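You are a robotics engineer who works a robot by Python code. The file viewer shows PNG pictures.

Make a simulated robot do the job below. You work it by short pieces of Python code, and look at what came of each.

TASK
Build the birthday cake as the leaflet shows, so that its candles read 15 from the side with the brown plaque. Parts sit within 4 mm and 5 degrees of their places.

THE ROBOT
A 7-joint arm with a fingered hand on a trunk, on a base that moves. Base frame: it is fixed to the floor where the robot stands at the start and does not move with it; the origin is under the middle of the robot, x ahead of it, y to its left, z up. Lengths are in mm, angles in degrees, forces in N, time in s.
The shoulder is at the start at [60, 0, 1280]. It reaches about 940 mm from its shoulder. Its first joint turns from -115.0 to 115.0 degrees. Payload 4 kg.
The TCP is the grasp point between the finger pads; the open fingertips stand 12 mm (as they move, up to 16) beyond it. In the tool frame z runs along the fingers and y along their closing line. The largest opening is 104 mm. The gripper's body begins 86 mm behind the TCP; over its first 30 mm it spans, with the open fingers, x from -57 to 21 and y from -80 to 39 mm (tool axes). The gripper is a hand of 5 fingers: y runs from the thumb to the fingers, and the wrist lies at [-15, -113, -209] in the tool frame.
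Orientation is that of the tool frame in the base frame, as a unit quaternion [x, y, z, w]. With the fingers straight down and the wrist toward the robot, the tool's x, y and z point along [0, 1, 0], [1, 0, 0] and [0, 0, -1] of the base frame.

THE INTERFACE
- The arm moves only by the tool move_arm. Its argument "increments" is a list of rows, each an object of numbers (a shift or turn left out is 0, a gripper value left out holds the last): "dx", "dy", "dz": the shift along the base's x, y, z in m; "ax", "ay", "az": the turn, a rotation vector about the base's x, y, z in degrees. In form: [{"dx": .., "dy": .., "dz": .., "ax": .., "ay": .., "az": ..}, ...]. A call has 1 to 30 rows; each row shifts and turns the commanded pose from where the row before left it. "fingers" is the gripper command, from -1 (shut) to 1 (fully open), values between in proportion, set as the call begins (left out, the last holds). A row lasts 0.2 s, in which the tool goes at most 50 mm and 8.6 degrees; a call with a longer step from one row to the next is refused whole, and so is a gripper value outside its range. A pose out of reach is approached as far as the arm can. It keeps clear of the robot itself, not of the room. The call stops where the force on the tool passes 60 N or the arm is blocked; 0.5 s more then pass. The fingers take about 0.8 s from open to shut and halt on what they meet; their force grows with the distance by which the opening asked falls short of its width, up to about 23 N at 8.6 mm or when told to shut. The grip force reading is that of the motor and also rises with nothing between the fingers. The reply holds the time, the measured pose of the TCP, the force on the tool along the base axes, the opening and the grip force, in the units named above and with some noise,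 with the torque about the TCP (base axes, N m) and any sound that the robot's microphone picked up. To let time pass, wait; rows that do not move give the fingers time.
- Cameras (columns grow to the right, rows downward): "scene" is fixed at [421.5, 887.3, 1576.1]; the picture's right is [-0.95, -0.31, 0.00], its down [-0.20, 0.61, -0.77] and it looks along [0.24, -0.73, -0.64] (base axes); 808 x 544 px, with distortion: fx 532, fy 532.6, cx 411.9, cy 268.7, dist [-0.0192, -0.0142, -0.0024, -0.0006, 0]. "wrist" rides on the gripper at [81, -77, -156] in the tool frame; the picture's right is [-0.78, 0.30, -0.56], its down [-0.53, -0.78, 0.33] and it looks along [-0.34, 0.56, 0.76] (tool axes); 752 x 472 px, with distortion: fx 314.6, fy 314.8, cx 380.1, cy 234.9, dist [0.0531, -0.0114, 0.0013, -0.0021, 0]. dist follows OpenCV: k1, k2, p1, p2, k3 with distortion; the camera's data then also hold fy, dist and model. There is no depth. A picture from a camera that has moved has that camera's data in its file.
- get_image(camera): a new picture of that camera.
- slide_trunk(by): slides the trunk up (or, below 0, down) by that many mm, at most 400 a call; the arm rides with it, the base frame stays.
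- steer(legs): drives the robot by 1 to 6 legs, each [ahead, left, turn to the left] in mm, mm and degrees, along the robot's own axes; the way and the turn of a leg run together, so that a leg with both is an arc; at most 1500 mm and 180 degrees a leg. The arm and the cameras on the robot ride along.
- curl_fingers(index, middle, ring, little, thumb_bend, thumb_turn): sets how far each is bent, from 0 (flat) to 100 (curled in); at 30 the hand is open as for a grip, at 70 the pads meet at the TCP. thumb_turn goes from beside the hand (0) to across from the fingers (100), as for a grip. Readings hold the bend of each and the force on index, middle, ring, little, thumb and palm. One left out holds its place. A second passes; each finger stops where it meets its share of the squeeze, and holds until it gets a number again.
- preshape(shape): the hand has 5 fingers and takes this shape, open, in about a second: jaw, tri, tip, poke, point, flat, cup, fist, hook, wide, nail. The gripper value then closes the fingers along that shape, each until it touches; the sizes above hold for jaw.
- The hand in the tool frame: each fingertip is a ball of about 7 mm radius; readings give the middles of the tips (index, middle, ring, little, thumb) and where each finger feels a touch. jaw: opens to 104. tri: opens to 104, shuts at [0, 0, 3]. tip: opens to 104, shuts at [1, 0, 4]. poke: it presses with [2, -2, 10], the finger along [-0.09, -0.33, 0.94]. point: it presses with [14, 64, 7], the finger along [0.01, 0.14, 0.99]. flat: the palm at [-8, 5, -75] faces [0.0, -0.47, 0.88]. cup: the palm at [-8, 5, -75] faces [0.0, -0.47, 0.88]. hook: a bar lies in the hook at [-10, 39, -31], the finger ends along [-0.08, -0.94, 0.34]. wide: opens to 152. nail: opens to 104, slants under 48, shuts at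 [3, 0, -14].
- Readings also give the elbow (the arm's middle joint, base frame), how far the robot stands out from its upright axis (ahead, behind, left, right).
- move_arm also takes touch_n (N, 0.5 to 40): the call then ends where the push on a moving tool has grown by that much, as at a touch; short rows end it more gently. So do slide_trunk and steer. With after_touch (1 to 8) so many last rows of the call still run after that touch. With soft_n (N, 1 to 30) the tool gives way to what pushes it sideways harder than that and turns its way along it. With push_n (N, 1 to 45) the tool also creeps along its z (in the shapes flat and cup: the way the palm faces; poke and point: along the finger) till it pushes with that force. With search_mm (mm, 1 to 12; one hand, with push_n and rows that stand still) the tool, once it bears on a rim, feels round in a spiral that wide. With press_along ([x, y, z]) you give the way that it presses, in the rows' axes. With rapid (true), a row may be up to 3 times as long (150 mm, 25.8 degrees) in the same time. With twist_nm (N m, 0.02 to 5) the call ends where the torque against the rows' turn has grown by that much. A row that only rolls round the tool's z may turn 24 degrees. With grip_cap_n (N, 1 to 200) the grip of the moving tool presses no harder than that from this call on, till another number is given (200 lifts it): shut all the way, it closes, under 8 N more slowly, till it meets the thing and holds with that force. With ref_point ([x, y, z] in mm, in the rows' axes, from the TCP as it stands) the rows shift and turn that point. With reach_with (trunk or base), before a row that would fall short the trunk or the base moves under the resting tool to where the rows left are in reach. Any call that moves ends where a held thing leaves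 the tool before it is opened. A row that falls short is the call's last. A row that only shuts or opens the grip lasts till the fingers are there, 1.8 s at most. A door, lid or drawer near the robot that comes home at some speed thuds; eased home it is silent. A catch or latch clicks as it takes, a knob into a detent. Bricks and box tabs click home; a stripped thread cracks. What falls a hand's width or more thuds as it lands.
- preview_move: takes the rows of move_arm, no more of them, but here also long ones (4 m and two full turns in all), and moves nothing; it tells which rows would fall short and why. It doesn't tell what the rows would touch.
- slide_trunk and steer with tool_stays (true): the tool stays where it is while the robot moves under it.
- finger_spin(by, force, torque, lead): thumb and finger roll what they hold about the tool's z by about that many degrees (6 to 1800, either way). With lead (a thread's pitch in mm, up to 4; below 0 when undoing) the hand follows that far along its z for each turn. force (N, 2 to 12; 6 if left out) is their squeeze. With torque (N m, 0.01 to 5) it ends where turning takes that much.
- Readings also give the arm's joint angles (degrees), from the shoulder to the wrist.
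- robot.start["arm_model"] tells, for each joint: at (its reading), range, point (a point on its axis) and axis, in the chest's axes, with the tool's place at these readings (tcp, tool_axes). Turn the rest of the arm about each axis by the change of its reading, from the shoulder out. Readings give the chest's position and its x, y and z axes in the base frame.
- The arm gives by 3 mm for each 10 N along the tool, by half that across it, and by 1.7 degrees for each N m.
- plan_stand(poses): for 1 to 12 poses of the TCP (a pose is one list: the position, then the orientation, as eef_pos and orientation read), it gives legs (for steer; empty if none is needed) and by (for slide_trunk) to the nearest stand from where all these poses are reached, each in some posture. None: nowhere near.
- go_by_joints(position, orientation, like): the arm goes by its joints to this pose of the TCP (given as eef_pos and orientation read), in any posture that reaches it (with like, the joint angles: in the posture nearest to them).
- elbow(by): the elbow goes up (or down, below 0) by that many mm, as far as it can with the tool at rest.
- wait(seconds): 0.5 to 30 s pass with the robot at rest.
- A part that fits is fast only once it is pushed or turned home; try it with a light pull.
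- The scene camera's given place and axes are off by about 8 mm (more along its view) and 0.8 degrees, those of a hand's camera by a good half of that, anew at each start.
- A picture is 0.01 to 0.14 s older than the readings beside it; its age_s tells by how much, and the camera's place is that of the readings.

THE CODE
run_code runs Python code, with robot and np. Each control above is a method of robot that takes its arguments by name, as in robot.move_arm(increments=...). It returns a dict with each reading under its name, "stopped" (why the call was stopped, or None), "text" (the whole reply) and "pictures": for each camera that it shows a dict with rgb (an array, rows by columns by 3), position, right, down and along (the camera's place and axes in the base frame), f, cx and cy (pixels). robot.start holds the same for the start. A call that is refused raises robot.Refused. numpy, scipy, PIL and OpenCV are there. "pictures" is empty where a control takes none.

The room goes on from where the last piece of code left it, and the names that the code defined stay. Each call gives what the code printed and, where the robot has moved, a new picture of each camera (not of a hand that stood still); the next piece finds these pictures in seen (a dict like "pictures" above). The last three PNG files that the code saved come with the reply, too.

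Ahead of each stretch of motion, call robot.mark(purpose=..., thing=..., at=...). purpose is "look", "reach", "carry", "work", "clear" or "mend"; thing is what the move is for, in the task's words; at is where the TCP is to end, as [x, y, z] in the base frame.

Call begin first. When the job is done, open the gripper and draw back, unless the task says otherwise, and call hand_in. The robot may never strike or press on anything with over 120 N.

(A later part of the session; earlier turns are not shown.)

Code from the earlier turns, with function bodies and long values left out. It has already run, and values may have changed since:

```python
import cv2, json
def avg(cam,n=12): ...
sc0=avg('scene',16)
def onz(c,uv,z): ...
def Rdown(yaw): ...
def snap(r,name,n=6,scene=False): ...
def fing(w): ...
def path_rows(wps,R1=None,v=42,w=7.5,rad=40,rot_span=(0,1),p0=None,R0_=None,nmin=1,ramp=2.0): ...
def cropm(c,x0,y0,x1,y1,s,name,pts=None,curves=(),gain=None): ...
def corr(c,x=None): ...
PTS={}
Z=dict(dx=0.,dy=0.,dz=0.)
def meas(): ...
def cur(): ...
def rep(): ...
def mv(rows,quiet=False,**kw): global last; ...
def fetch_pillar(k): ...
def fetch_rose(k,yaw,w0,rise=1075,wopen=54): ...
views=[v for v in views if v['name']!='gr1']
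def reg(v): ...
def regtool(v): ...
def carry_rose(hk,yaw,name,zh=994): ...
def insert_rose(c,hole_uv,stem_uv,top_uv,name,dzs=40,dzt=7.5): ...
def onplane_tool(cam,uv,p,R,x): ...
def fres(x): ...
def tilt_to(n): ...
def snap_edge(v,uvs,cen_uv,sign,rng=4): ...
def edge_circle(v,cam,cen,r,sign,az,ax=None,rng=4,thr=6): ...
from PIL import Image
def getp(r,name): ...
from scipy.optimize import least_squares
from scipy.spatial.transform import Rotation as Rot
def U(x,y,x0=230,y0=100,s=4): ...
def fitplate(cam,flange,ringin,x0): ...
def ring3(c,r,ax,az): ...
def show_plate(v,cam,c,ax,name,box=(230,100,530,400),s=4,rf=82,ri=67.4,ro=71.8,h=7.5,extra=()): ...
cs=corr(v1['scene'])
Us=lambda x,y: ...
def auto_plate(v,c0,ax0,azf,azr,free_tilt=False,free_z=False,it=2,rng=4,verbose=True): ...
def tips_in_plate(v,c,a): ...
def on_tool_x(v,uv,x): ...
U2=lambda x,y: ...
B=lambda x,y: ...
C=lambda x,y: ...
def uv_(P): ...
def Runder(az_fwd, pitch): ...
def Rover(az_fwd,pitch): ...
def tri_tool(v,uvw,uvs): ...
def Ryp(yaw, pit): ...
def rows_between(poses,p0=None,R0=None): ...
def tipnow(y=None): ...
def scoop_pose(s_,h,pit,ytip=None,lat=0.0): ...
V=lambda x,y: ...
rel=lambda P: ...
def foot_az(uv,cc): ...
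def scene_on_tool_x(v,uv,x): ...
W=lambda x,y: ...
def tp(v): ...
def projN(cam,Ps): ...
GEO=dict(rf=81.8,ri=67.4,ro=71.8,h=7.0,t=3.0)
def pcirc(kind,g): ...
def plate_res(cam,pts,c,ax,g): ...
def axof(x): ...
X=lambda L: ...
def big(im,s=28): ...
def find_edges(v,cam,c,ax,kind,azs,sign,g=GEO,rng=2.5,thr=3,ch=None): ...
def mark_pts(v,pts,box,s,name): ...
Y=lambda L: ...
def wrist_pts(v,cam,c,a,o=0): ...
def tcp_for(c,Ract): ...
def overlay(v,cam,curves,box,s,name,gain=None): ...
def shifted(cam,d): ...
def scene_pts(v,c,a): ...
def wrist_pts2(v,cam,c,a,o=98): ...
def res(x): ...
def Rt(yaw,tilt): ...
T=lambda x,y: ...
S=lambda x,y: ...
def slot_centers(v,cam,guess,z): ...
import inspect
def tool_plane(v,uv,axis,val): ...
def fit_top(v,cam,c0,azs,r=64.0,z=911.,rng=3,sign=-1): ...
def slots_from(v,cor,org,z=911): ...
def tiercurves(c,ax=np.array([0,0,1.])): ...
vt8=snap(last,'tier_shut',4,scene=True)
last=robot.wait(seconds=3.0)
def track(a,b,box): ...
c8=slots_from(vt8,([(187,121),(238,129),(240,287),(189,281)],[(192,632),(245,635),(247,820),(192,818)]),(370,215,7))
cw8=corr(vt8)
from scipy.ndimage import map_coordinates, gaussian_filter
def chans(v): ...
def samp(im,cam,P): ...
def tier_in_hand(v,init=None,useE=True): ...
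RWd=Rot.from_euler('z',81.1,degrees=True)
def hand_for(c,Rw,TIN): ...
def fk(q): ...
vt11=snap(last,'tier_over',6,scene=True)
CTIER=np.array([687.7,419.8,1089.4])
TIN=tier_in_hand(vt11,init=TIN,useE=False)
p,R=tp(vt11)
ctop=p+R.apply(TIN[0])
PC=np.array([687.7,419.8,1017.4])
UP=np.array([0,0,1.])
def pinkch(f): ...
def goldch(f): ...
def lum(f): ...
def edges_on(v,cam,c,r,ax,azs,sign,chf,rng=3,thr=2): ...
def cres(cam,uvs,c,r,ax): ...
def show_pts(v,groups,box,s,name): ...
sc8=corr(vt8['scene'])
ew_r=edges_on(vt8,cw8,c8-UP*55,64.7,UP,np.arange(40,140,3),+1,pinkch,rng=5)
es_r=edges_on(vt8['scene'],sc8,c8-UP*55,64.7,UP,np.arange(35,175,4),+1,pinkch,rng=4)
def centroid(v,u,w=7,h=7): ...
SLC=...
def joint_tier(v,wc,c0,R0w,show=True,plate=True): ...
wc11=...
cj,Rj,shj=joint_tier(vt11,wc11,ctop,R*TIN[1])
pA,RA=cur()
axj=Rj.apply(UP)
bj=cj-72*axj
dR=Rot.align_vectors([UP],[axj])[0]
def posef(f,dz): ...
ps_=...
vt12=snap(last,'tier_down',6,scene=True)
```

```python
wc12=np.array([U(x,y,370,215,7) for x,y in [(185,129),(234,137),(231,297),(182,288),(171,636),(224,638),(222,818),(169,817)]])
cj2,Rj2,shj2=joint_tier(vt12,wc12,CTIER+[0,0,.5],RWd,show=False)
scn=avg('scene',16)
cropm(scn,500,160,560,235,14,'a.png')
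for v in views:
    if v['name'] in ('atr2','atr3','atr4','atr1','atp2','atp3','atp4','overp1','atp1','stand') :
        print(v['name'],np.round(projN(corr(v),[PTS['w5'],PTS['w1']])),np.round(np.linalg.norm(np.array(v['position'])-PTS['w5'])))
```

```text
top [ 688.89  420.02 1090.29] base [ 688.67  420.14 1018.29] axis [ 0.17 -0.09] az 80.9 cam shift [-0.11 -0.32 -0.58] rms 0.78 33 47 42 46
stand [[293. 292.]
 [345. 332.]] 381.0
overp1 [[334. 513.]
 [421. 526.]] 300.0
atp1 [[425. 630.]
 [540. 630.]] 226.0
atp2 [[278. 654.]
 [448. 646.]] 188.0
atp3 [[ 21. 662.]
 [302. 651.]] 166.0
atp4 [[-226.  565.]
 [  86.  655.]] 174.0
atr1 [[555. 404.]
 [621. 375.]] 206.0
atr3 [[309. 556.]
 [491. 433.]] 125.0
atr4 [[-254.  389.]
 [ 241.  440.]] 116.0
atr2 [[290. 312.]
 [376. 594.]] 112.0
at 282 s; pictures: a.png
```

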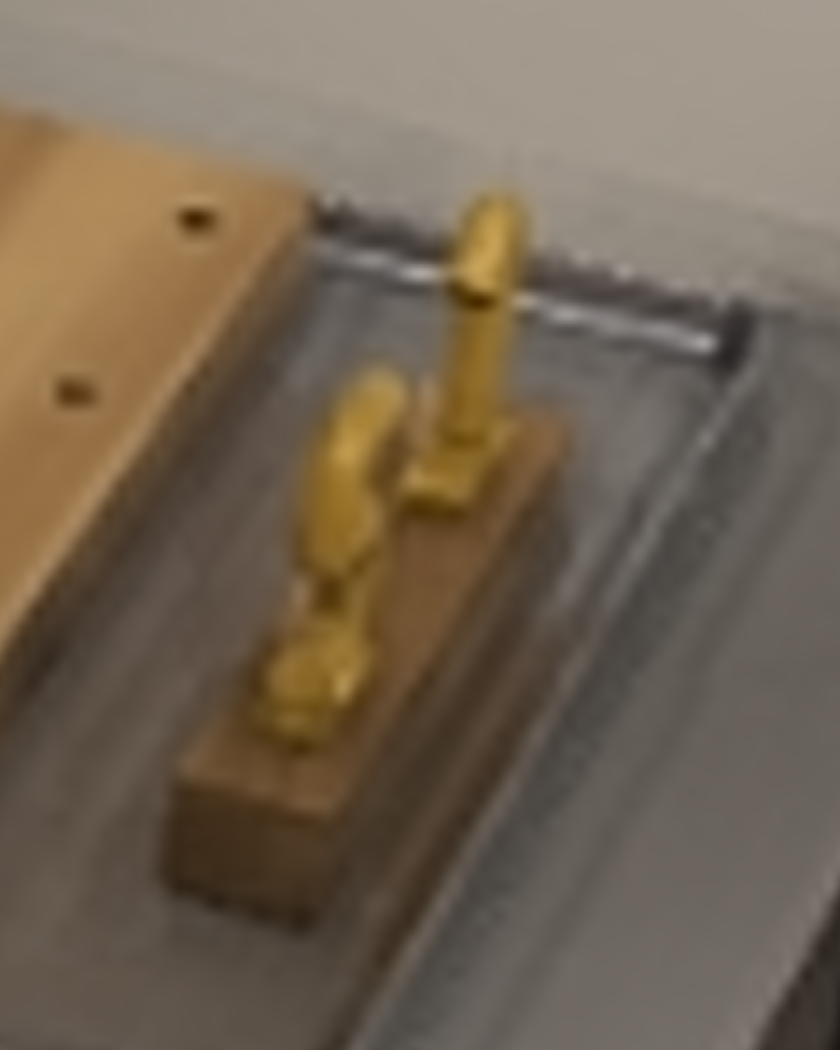

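```python
VN={v['name']:v for v in views}
def sheet(items,name,cols=3,size=520):
    ims=[]
    for v,c3,half in items:
        cam=corr(v); u=projN(cam,[np.array(c3,float)])[0]; dist=(np.array(c3)-np.array(cam['position']))@np.array(cam['along']); h=half*cam['f']/dist*1.15
        im=cropm(v,u[0]-h,u[1]-h,u[0]+h,u[1]+h,size/(2*h),None); im=cv2.resize(im,(size,size)); cv2.putText(im,v['name'],(5,20),0,.7,(0,0,255),2); ims.append(im)
    while len(ims)%cols: ims.append(np.zeros_like(ims[0]))
    Image.fromarray(np.vstack([np.hstack(ims[i:i+cols]) for i in range(0,len(ims),cols)])).save(name)
c5=PTS['w5']-[0,0,42]; c1=PTS['w1']-[0,0,42]
def vis(v,c):
    cam=corr(v); 
    if (np.array(c)-np.array(cam['position']))@np.array(cam['along'])<30: return False
    u=projN(cam,[c])[0]; return 10<u[0]<742 and 10<u[1]<462
L5=[(round(np.linalg.norm(np.array(v['position'])-c5)),i,v['name']) for i,v in enumerate(views) if v['f']<500 and vis(v,c5)]
L1=[(round(np.linalg.norm(np.array(v['position'])-c1)),i,v['name']) for i,v in enumerate(views) if v['f']<500 and vis(v,c1)]
print(sorted(L5)[:14]); print(sorted(L1)[:14])
sheet([(views[i],c5,55) for _,i,_ in sorted(L5)[:9]],'a.png'); sheet([(views[i],c1,55) for _,i,_ in sorted(L1)[:9]],'b.png')
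```

```text
[(152, 26, 'atr2'), (230, 17, 'atr1'), (297, 50, 'sc_low'), (303, 49, 'sc_h2'), (313, 47, 'sc_hover'), (313, 48, 'sc_hover2'), (420, 1, 'stand'), (443, 71, 'tier_grip'), (446, 69, 'tier_around'), (446, 70, 'tier_around'), (450, 72, 'tier_around2'), (450, 76, 'tier_back'), (451, 73, 'tier_thumb'), (451, 74, 'tier_sq')]
[(152, 23, 'atr4'), (197, 20, 'atr3'), (295, 17, 'atr1'), (439, 1, 'stand'), (461, 0, 'start'), (518, 71, 'tier_grip'), (520, 69, 'tier_around'), (520, 70, 'tier_around'), (524, 76, 'tier_back'), (525, 72, 'tier_around2'), (526, 73, 'tier_thumb'), (526, 74, 'tier_sq'), (529, 75, 'tier_lift'), (529, 77, 'tier_around3')]
at 282 s; pictures: a.png, b.png
```

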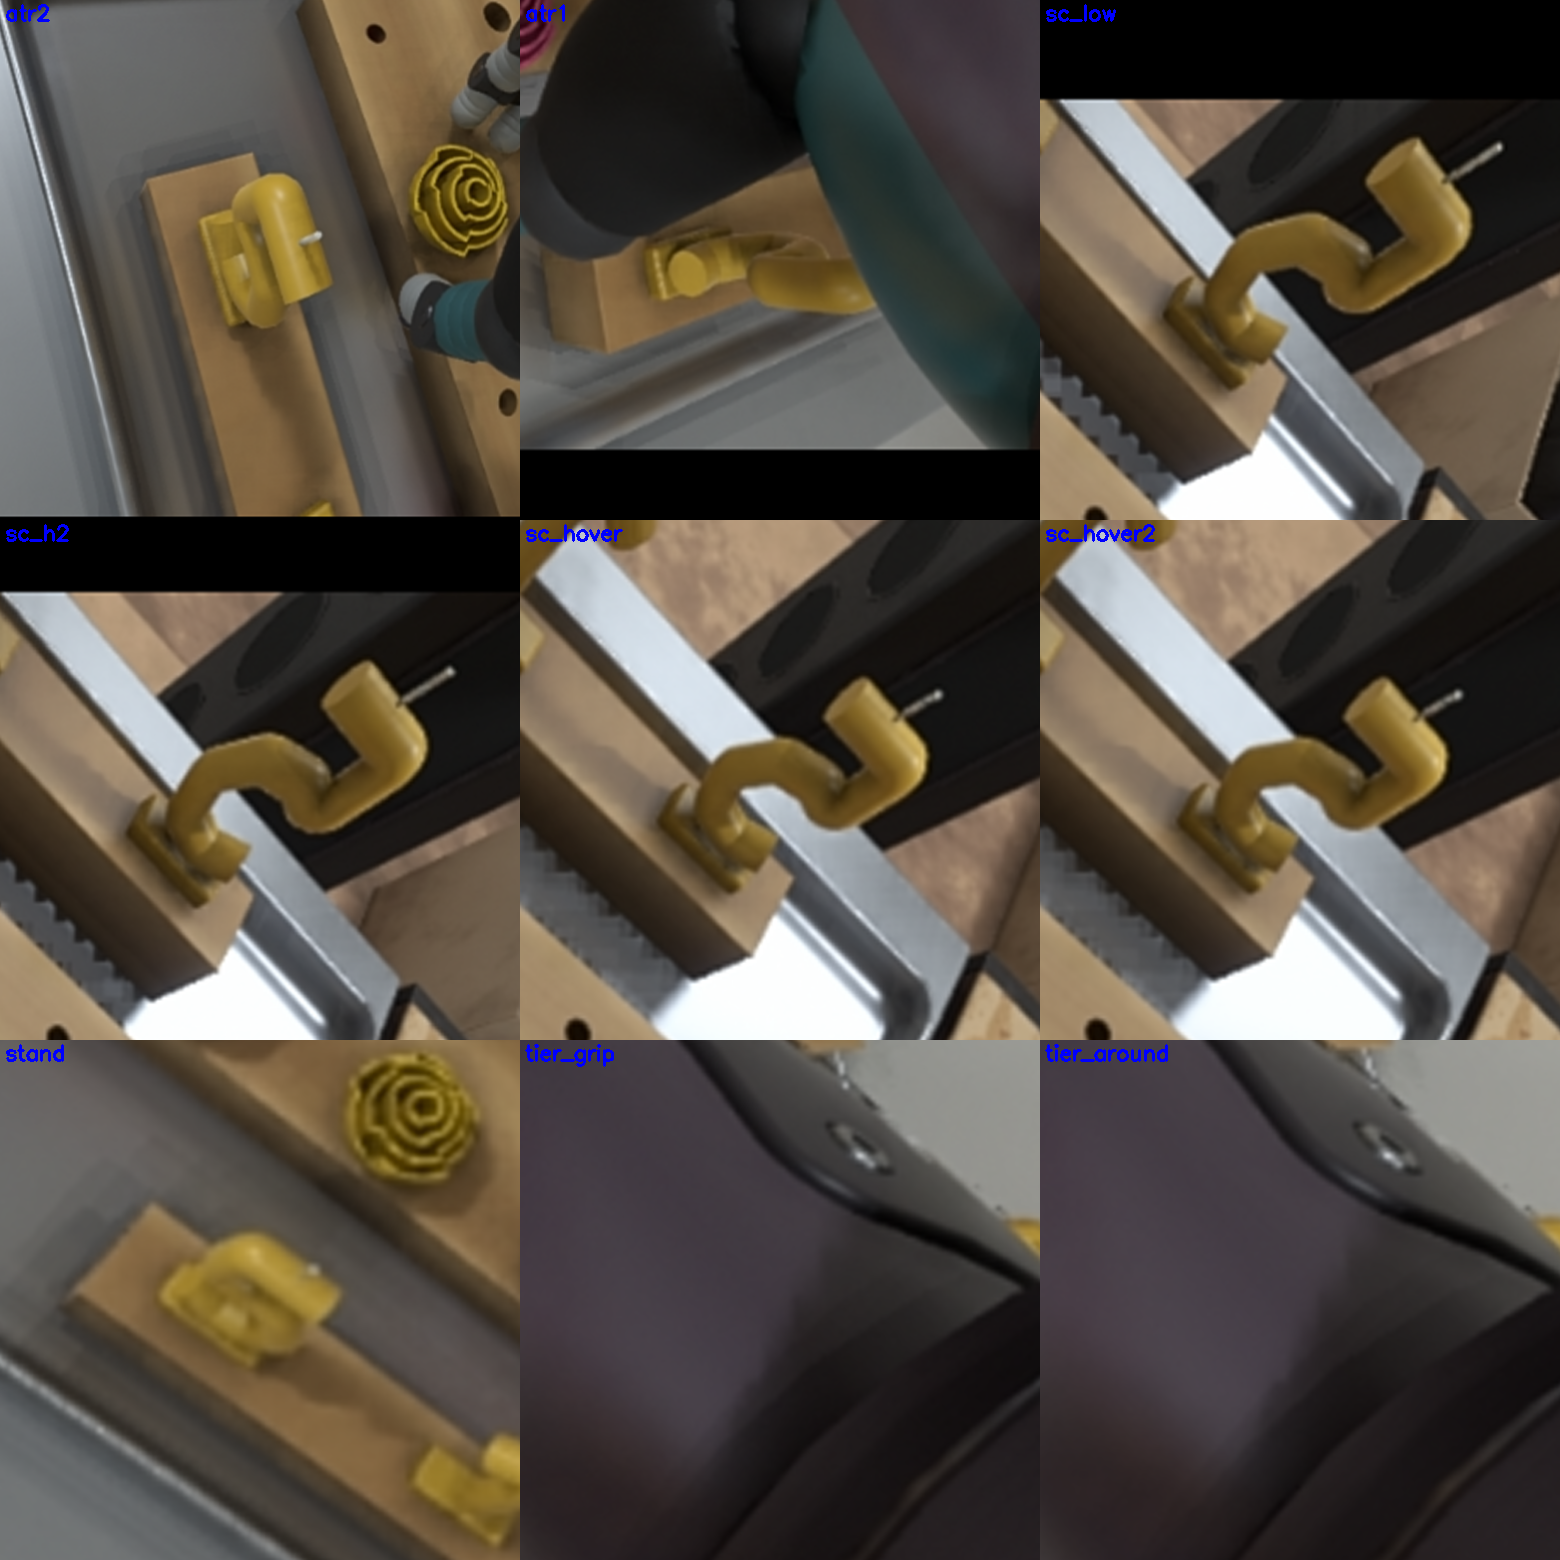

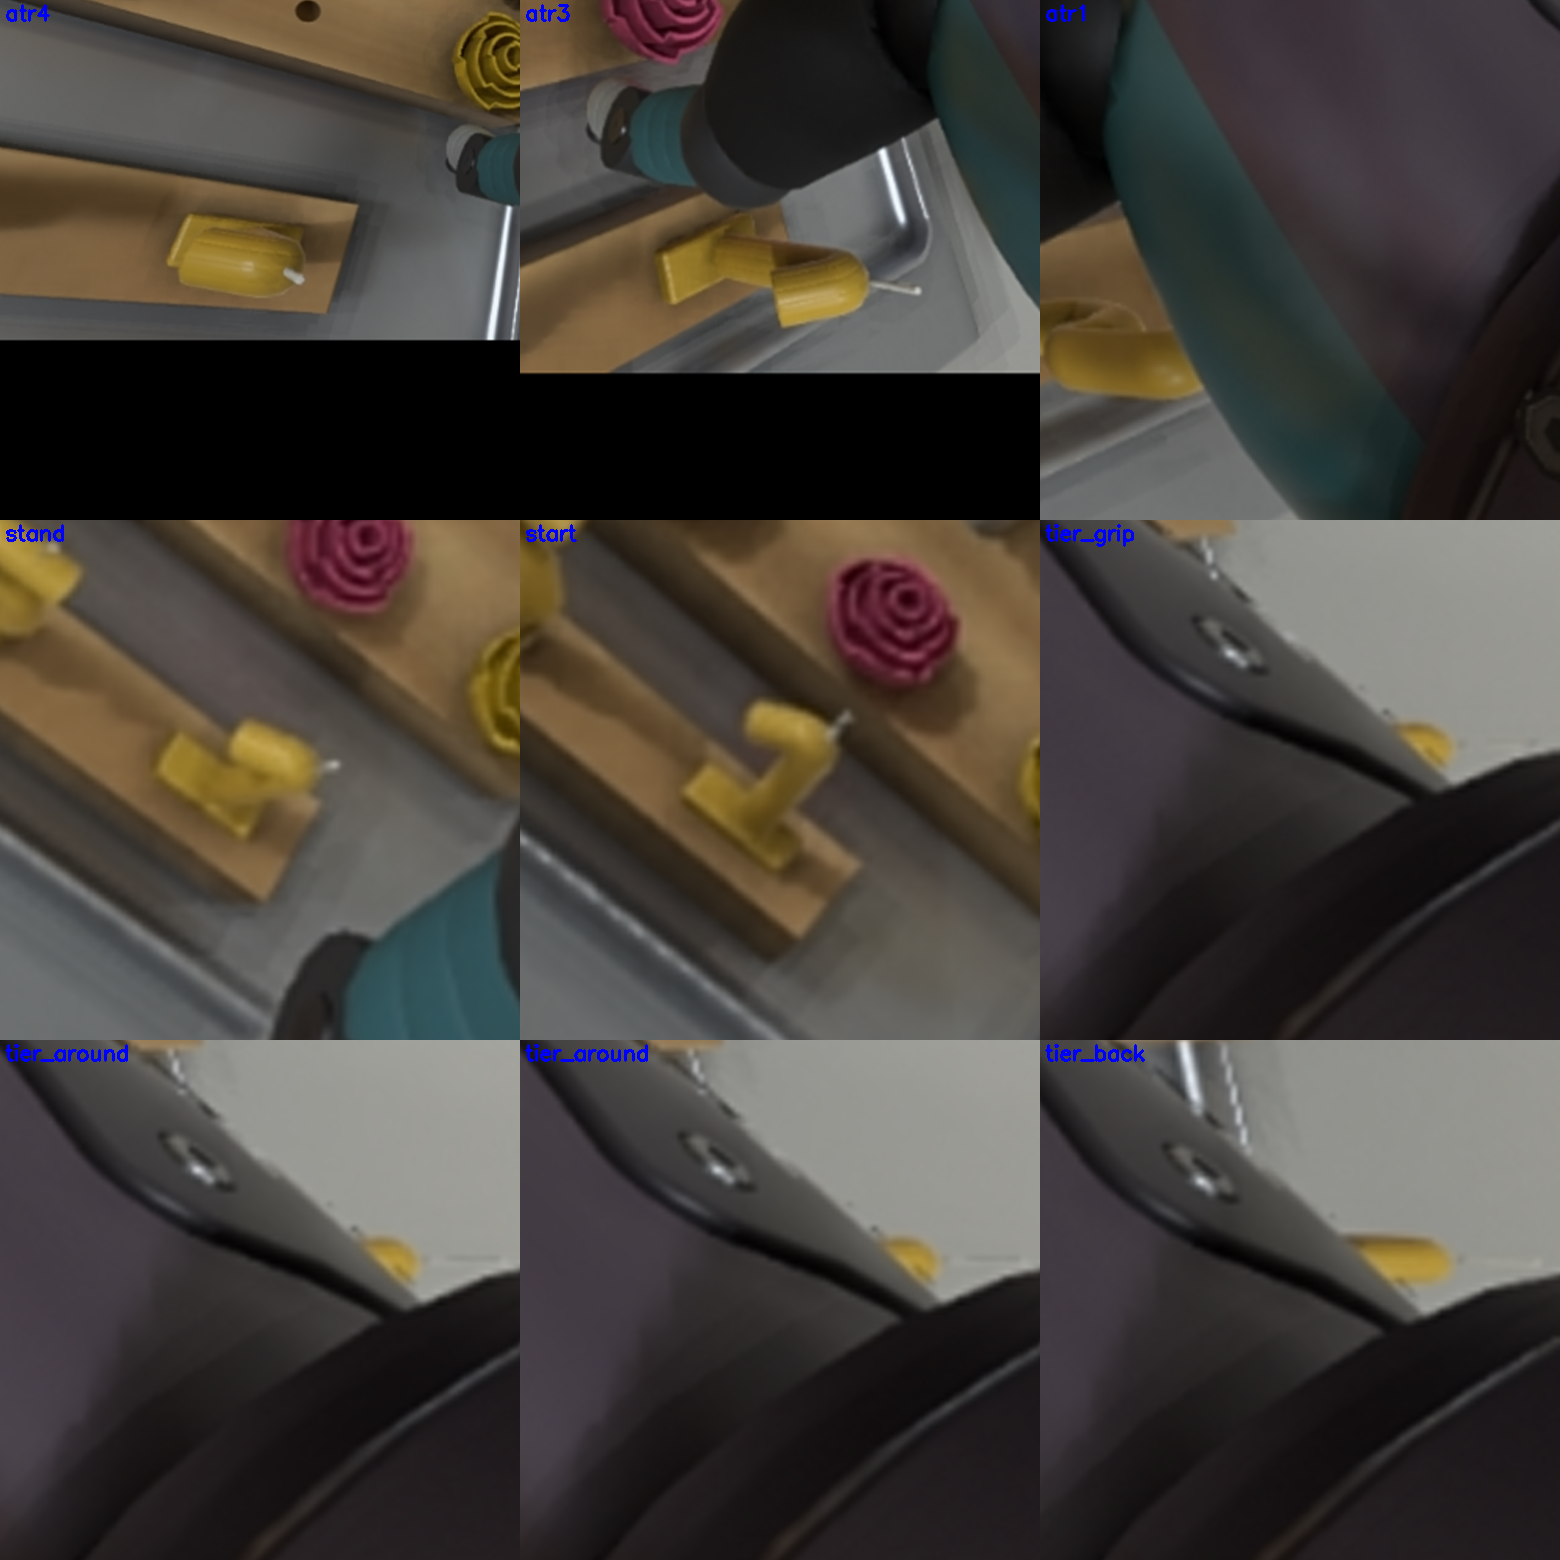

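```python
EU=np.array([np.cos(np.radians(81.1)),np.sin(np.radians(81.1)),0]); EN=np.array([np.cos(np.radians(-8.9)),np.sin(np.radians(-8.9)),0])
def rect(v,o,s=8,ur=(30,-30),zr=(945,855),cam=None,grid=True):
    cam=corr(v) if cam is None else cam
    us=np.linspace(ur[0],ur[1],int(abs(ur[1]-ur[0])*s)); zs=np.linspace(zr[0],zr[1],int(abs(zr[1]-zr[0])*s))
    UU,ZZ=np.meshgrid(us,zs); Pp=np.array([o[0],o[1],0])+UU.reshape(-1,1)*EU+ZZ.reshape(-1,1)*UP
    u=projN(cam,Pp).reshape(len(zs),len(us),2).astype(np.float32)
    im=np.clip(cv2.remap(np.asarray(v['f32'] if 'f32' in v else v['rgb'],np.float32),u[...,0],u[...,1],cv2.INTER_CUBIC),0,255).astype(np.uint8).copy()
    if grid:
        for uu in range(-30,31,10):
            x=int((ur[0]-uu)*s); cv2.line(im,(x,0),(x,im.shape[0]),(0,255,255) if uu else (255,0,0),1); cv2.putText(im,str(uu),(x+2,12),0,.4,(0,0,255),1)
        for z in range(int(zr[1]//10*10),int(zr[0]),10):
            y=int((zr[0]-z)*s); cv2.line(im,(0,y),(im.shape[1],y),(0,255,255),1); cv2.putText(im,str(z),(2,y-2),0,.4,(0,0,255),1)
    return im
Image.fromarray(np.hstack([rect(VN['sc_low'],PTS['w5']),rect(VN['sc_hover'],PTS['w5']),rect(VN['start'],PTS['w1'])])).save('a.png')
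def rect_h(v,o,z,s=10,ur=(30,-30),nr=(-20,20),cam=None):
    cam=corr(v) if cam is None else cam
    us=np.linspace(ur[0],ur[1],int(abs(ur[1]-ur[0])*s)); ns=np.linspace(nr[1],nr[0],int(abs(nr[1]-nr[0])*s))
    UU,NN=np.meshgrid(us,ns); Pp=np.array([o[0],o[1],z])+UU.reshape(-1,1)*EU+NN.reshape(-1,1)*EN
    u=projN(cam,Pp).reshape(len(ns),len(us),2).astype(np.float32)
    im=np.clip(cv2.remap(np.asarray(v['f32'] if 'f32' in v else v['rgb'],np.float32),u[...,0],u[...,1],cv2.INTER_CUBIC),0,255).astype(np.uint8).copy()
    for uu in range(-30,31,10):
        x=int((ur[0]-uu)*s); cv2.line(im,(x,0),(x,im.shape[0]),(0,255,255) if uu else (255,0,0),1); cv2.putText(im,str(uu),(x+2,12),0,.4,(0,0,255),1)
    for nn in range(-20,21,10):
        y=int((nr[1]-nn)*s); cv2.line(im,(0,y),(im.shape[1],y),(0,255,255) if nn else (255,0,0),1)
    return im
Image.fromarray(np.vstack([np.hstack([rect_h(VN['atr2'],PTS['w5'],868),rect_h(VN['atr2'],PTS['w5'],922.5)]),np.hstack([rect_h(VN['atr4'],PTS['w1'],868),rect_h(VN['atr4'],PTS['w1'],918)]),np.hstack([rect_h(VN['atr3'],PTS['w1'],868),rect_h(VN['stand'],PTS['w1'],868)])])).save('b.png')
```

```text
at 282 s; pictures: a.png, b.png
```

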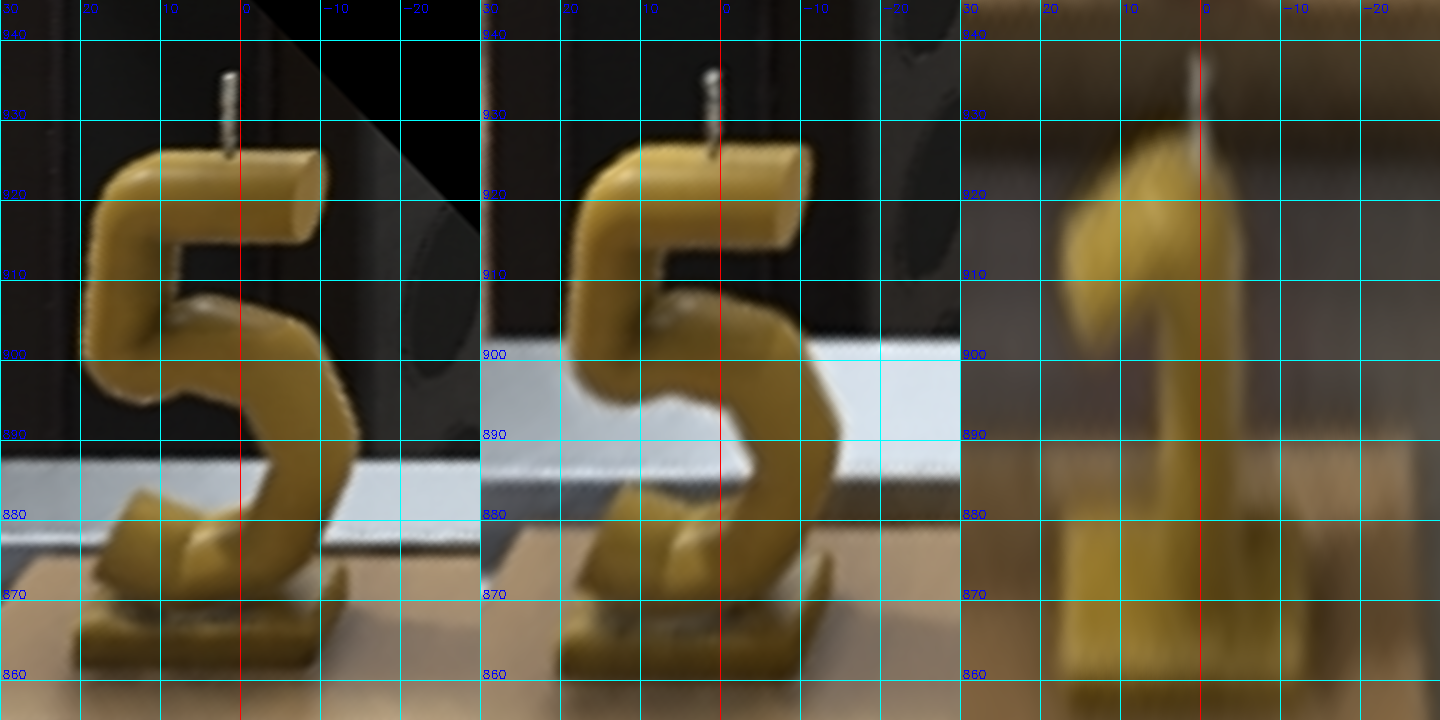

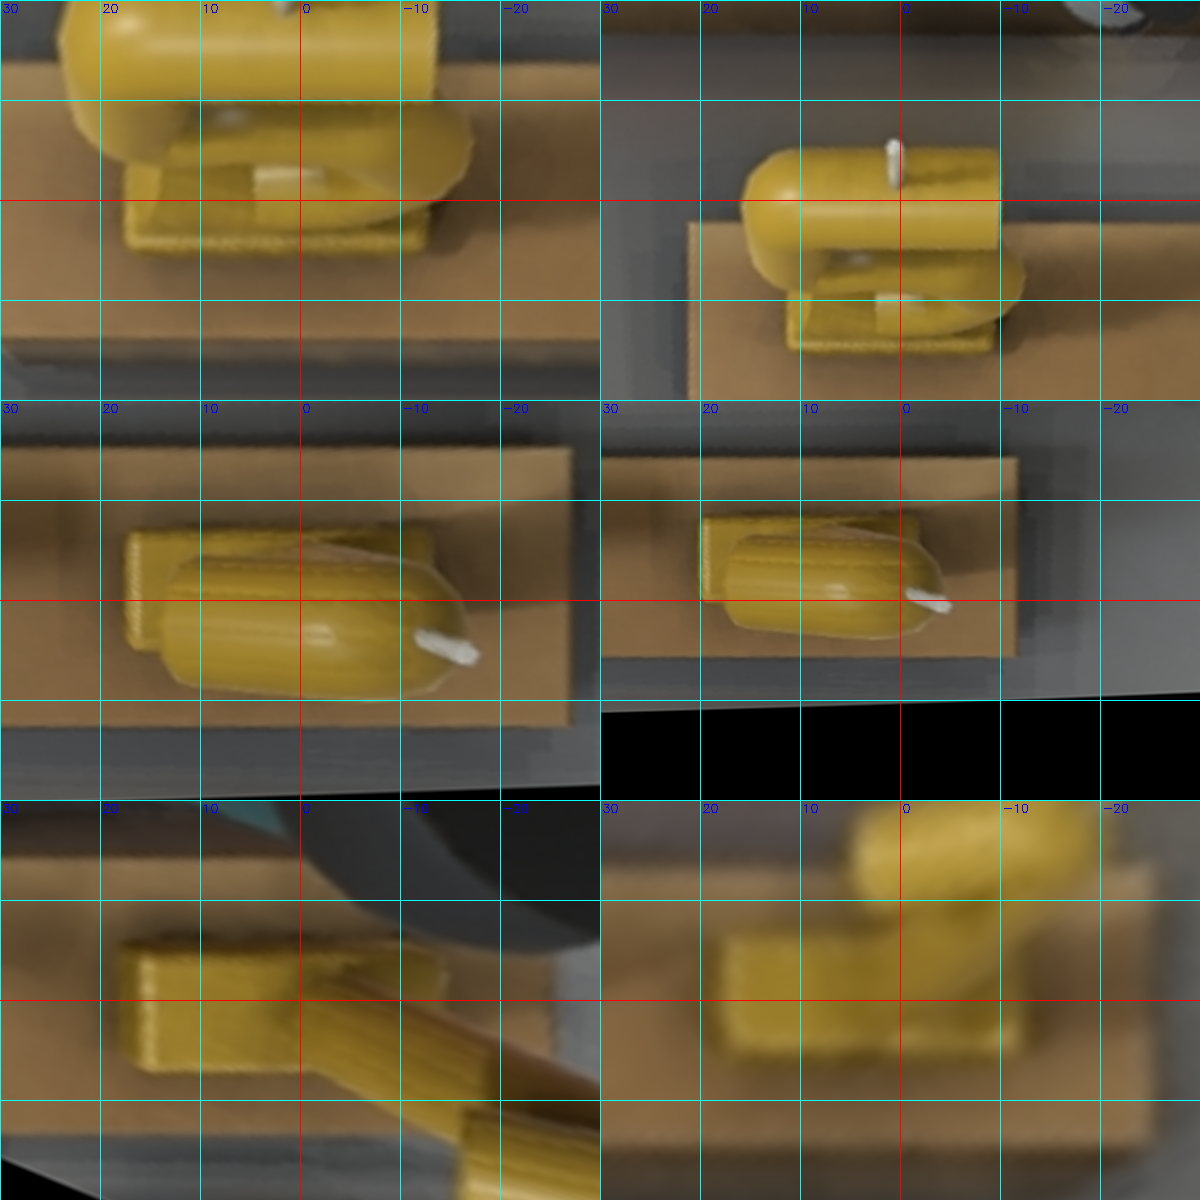

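```python
print(type(sc0), sc0.keys())
def gold(v): 
    f=np.asarray(v['f32'] if 'f32' in v else v['rgb'],np.float32); return np.clip((f[...,1]-f[...,2])/(f.sum(2)+30)*300-15,0,None).astype(np.float32)
old=VN['rim0']['scene'] if 'scene' in VN['rim0'] else sc0
Image.fromarray(np.hstack([cropm(sc0,500,160,560,235,9,None),cropm(scn,500,160,560,235,9,None)])).save('a.png')
for nm in ('w5','w1'):
    c3=PTS[nm]-[0,0,35]; u=projN(cs,[c3])[0]; x0,y0=int(u[0])-6,int(u[1])-14
    A_=gold(sc0)[y0:y0+(28 if nm=='w5' else 22),x0:x0+12].copy(); B_=gold(scn)[y0-8:y0+38,x0-12:x0+20].copy()
    W=np.float32([[1,0,12-5],[0,1,8-1]])
    cc,W=cv2.findTransformECC(A_,B_,W,cv2.MOTION_TRANSLATION,(3,100,1e-6),None,1); du=W[:,2]-[12,8]
    sh=onz(cs,u+du,c3[2])-c3; print(nm,cc,du,sh,'along n,u',sh@EN,sh@EU)
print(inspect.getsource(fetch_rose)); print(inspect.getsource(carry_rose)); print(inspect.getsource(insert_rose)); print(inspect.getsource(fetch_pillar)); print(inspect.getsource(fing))
```

```text
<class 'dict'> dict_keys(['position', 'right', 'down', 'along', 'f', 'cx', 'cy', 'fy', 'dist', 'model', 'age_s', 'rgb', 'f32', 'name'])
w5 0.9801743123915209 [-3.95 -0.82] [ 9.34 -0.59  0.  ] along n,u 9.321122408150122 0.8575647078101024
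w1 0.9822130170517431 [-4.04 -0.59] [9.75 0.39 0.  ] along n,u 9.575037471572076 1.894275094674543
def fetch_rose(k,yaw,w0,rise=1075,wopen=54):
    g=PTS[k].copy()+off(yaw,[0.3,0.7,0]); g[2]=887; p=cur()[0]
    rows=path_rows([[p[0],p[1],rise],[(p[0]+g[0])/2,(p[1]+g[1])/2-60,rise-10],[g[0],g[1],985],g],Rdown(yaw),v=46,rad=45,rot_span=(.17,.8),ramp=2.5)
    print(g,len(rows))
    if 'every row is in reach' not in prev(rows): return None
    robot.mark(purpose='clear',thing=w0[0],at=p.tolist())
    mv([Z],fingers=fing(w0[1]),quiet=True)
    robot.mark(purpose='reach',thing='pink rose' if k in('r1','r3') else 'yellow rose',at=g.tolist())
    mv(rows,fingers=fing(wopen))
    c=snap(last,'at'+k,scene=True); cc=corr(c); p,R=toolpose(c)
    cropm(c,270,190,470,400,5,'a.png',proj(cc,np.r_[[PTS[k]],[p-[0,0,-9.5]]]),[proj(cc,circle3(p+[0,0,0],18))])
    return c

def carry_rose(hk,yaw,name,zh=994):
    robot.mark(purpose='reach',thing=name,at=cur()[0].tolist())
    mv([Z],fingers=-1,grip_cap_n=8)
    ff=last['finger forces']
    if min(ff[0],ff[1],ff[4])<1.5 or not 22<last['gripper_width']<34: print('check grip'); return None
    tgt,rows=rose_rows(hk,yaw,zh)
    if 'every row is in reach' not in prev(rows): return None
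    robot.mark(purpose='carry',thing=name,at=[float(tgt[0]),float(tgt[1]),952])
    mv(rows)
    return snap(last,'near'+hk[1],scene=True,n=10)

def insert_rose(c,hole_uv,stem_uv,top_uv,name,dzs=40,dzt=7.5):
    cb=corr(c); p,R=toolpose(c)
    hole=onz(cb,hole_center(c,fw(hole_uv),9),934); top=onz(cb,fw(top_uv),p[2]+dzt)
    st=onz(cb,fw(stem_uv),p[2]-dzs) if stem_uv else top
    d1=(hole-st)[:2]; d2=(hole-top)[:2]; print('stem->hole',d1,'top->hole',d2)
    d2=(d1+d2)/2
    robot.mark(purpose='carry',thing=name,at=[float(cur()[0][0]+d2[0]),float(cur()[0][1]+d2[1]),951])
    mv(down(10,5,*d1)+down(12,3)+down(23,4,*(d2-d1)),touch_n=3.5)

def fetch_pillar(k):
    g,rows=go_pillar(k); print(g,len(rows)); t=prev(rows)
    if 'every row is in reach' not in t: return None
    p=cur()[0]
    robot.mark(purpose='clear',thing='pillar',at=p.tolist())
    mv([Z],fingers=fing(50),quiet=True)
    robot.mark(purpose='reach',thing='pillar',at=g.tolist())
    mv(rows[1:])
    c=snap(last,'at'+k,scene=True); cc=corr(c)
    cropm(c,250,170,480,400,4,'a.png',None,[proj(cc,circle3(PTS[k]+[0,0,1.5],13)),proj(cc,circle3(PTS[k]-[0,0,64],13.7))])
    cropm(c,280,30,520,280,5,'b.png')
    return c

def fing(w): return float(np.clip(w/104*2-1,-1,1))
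at 282 s; pictures: a.png
```

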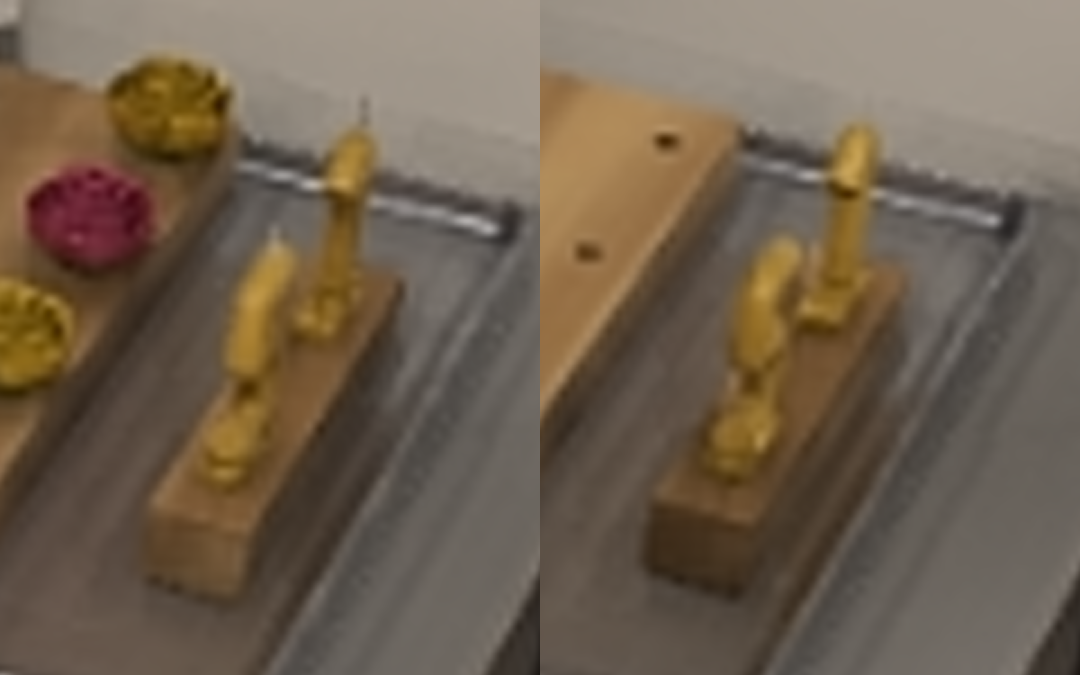

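```python
W1=PTS['w1']+9.5*EN+1.3*EU; W5=PTS['w5']+9.4*EN+1.0*EU; print(W1,W5)
YC=-8.9; RCn=Rdown(YC)
pA,RA=cur(); pB=pA-[0,0,1.5]
hov1=np.array([W1[0],W1[1],966.])
rowsB=path_rows([pB+[0,0,52],[pB[0]-55,pB[1]-200,pB[2]+48],[hov1[0]+12,hov1[1]+110,1010],hov1],RCn,v=46,rad=40,rot_span=(.08,.85),p0=pB,ramp=2.5); print(len(rowsB))
t=robot.preview_move(increments=[dict(dz=-.0015)]+rowsB)['text']; print(t)
if 'every row is in reach' in t:
    robot.mark(purpose='carry',thing='top tier',at=[float(x) for x in pB])
    mv([dict(dz=-.0015)])
    robot.mark(purpose='clear',thing='top tier',at=[float(x) for x in pB])
    mv([Z],fingers=1.0); print(last['fingertips'])
    vt13=snap(last,'tier_rel',4,scene=True)
    cropm(vt13['scene'],275,245,410,390,7.5,'a.png')
```

```text
[ 500.77 -276.58  937.79] [ 513.23 -197.96  937.95]
20
every row is in reach
fingertips at the last pose, as now bent (base frame): [[578.0, -281.0, 976.0], [577.0, -298.0, 975.0], [570.0, -314.0, 975.0], [560.0, -328.0, 992.0], [442.0, -267.0, 968.0]]
t 282.8 stop None p [ 675.3  418.2 1080.2] cmd [ 675.38  416.01 1078.88] yaw 56.5 z [-0.8 -7.9] F [1.1, -0.2, -1.4] T [-0.14, 0.11, -0.02] w 136.8 g 22.8 ff [10.2, 5.7, 4.2, 0.1, 19.0, 0.0] q [-15.  35.  18.  86.   2.  32. -32.]
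   | touch: [[4.7, 71.3, -15.9], [-11.1, 73.6, -8.4], [-26.9, 69.9, -9.4], -, [-0.8, -54.5, -5.6]]
t 284.9 stop None p [ 674.6  418.4 1079.3] cmd [ 675.38  416.01 1078.88] yaw 56.5 z [-0.9 -7.9] F [-0.4, 0.0, -0.8] T [0.01, 0.0, -0.01] w 151.6 g 0.0 ff [0.1, 0.1, 0.0, 0.0, 0.0, 0.1] q [-15.  35.  18.  86.   2.  33. -32.]
   | mean force: [0.09, 0.23, -1.3]
[[6.8, 82.7, -13.7], [-11.0, 82.9, -13.1], [-27.9, 83.4, -16.3], [-45.1, 76.7, -36.7], [-0.6, -83.1, -14.6]]
at 285 s; pictures: scene, wrist, a.png
```

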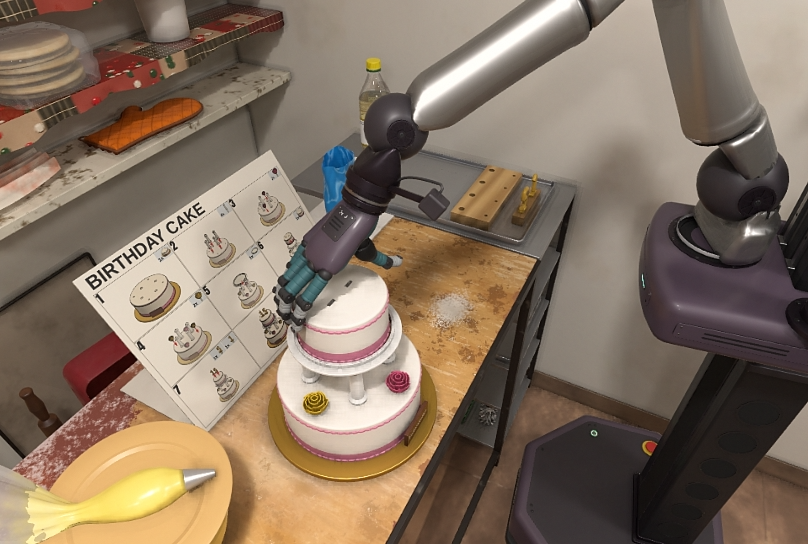

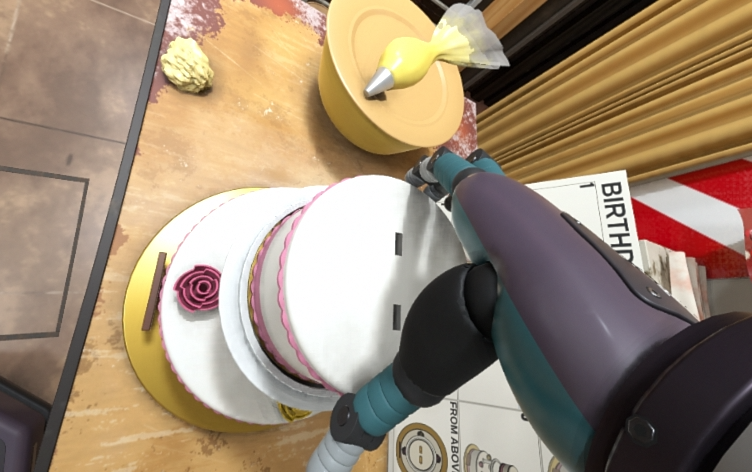

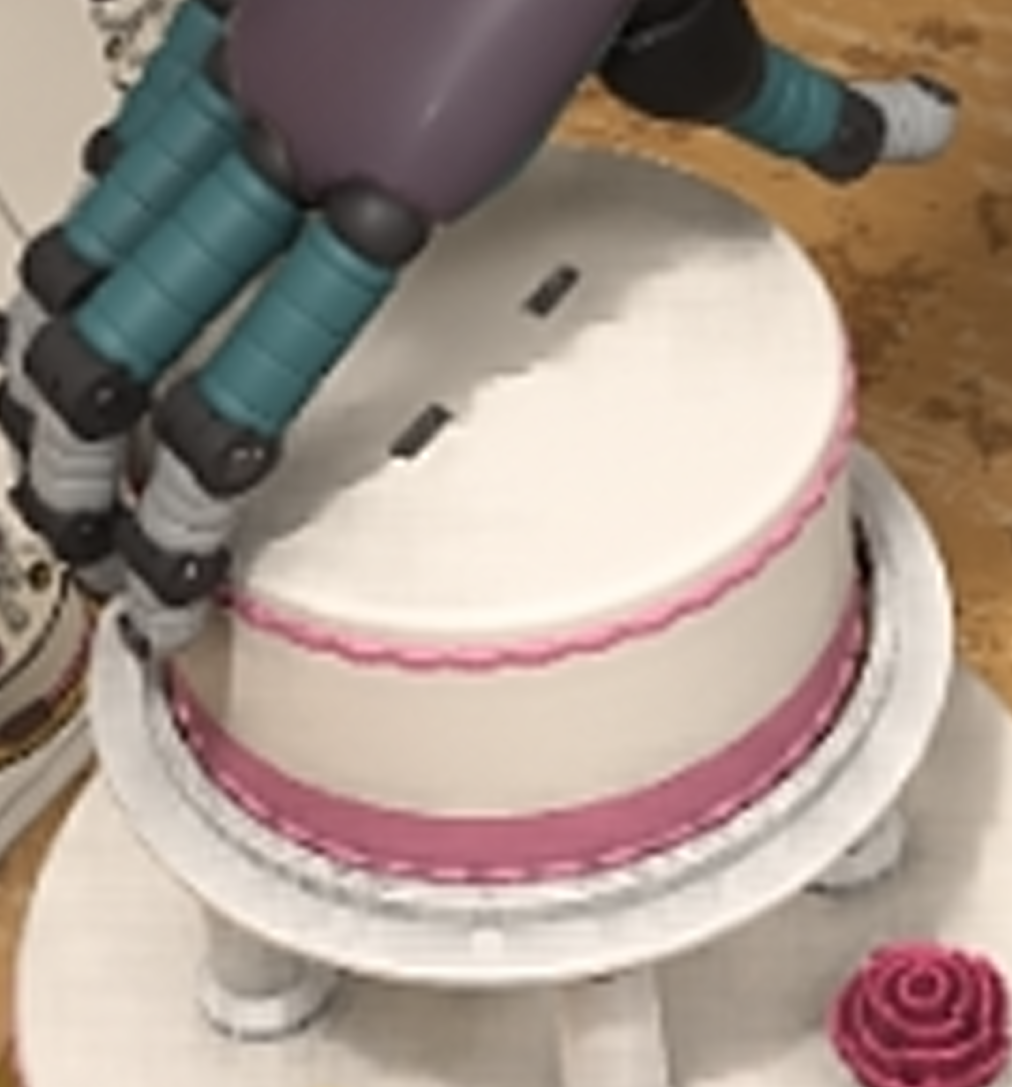

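```python
cropm(vt13,370,215,420,355,7,'c.png')
robot.mark(purpose='reach',thing='candle 1',at=[float(x) for x in hov1])
mv(rowsB)
last=robot.preshape(shape='tri'); rep(); print(last['fingertips'])
vc0=snap(last,'over1',8,scene=True)
Image.fromarray(vc0['rgb']).resize((1504,944),Image.BICUBIC).save('a.png')
cropm(vc0['scene'],275,245,410,390,7.5,'b.png')
```

```text
t 290.4 stop None p [ 500.8 -276.1  966. ] cmd [ 500.77 -276.58  966.  ] yaw -8.9 z [-0.1 -0.2] F [0.3, -0.4, 0.4] T [0.0, -0.01, 0.01] w 151.5 g 0.0 ff [0.0, 0.0, 0.0, 0.0, 0.0, 0.0] q [  66.   40.    4.  103.   65.   30. -110.]
t 291.3 stop None p [ 501.1 -276.   966.3] cmd [ 500.77 -276.58  966.  ] yaw -8.9 z [-0.1 -0.2] F [0.8, 0.2, 0.1] T [-0.04, 0.04, 0.06] w 103.5 g 0.1 ff [0.1, 0.0, 0.1, 0.0, 0.0, 0.0] q [  66.   40.    4.  103.   65.   30. -110.]
[[8.9, 60.0, 2.2], [-8.5, 60.1, 2.6], [-24.5, -6.5, -51.1], [-37.1, -7.5, -56.0], [0.1, -60.5, 0.7]]
at 291 s; pictures: scene, wrist, c.png, a.png, b.png
```

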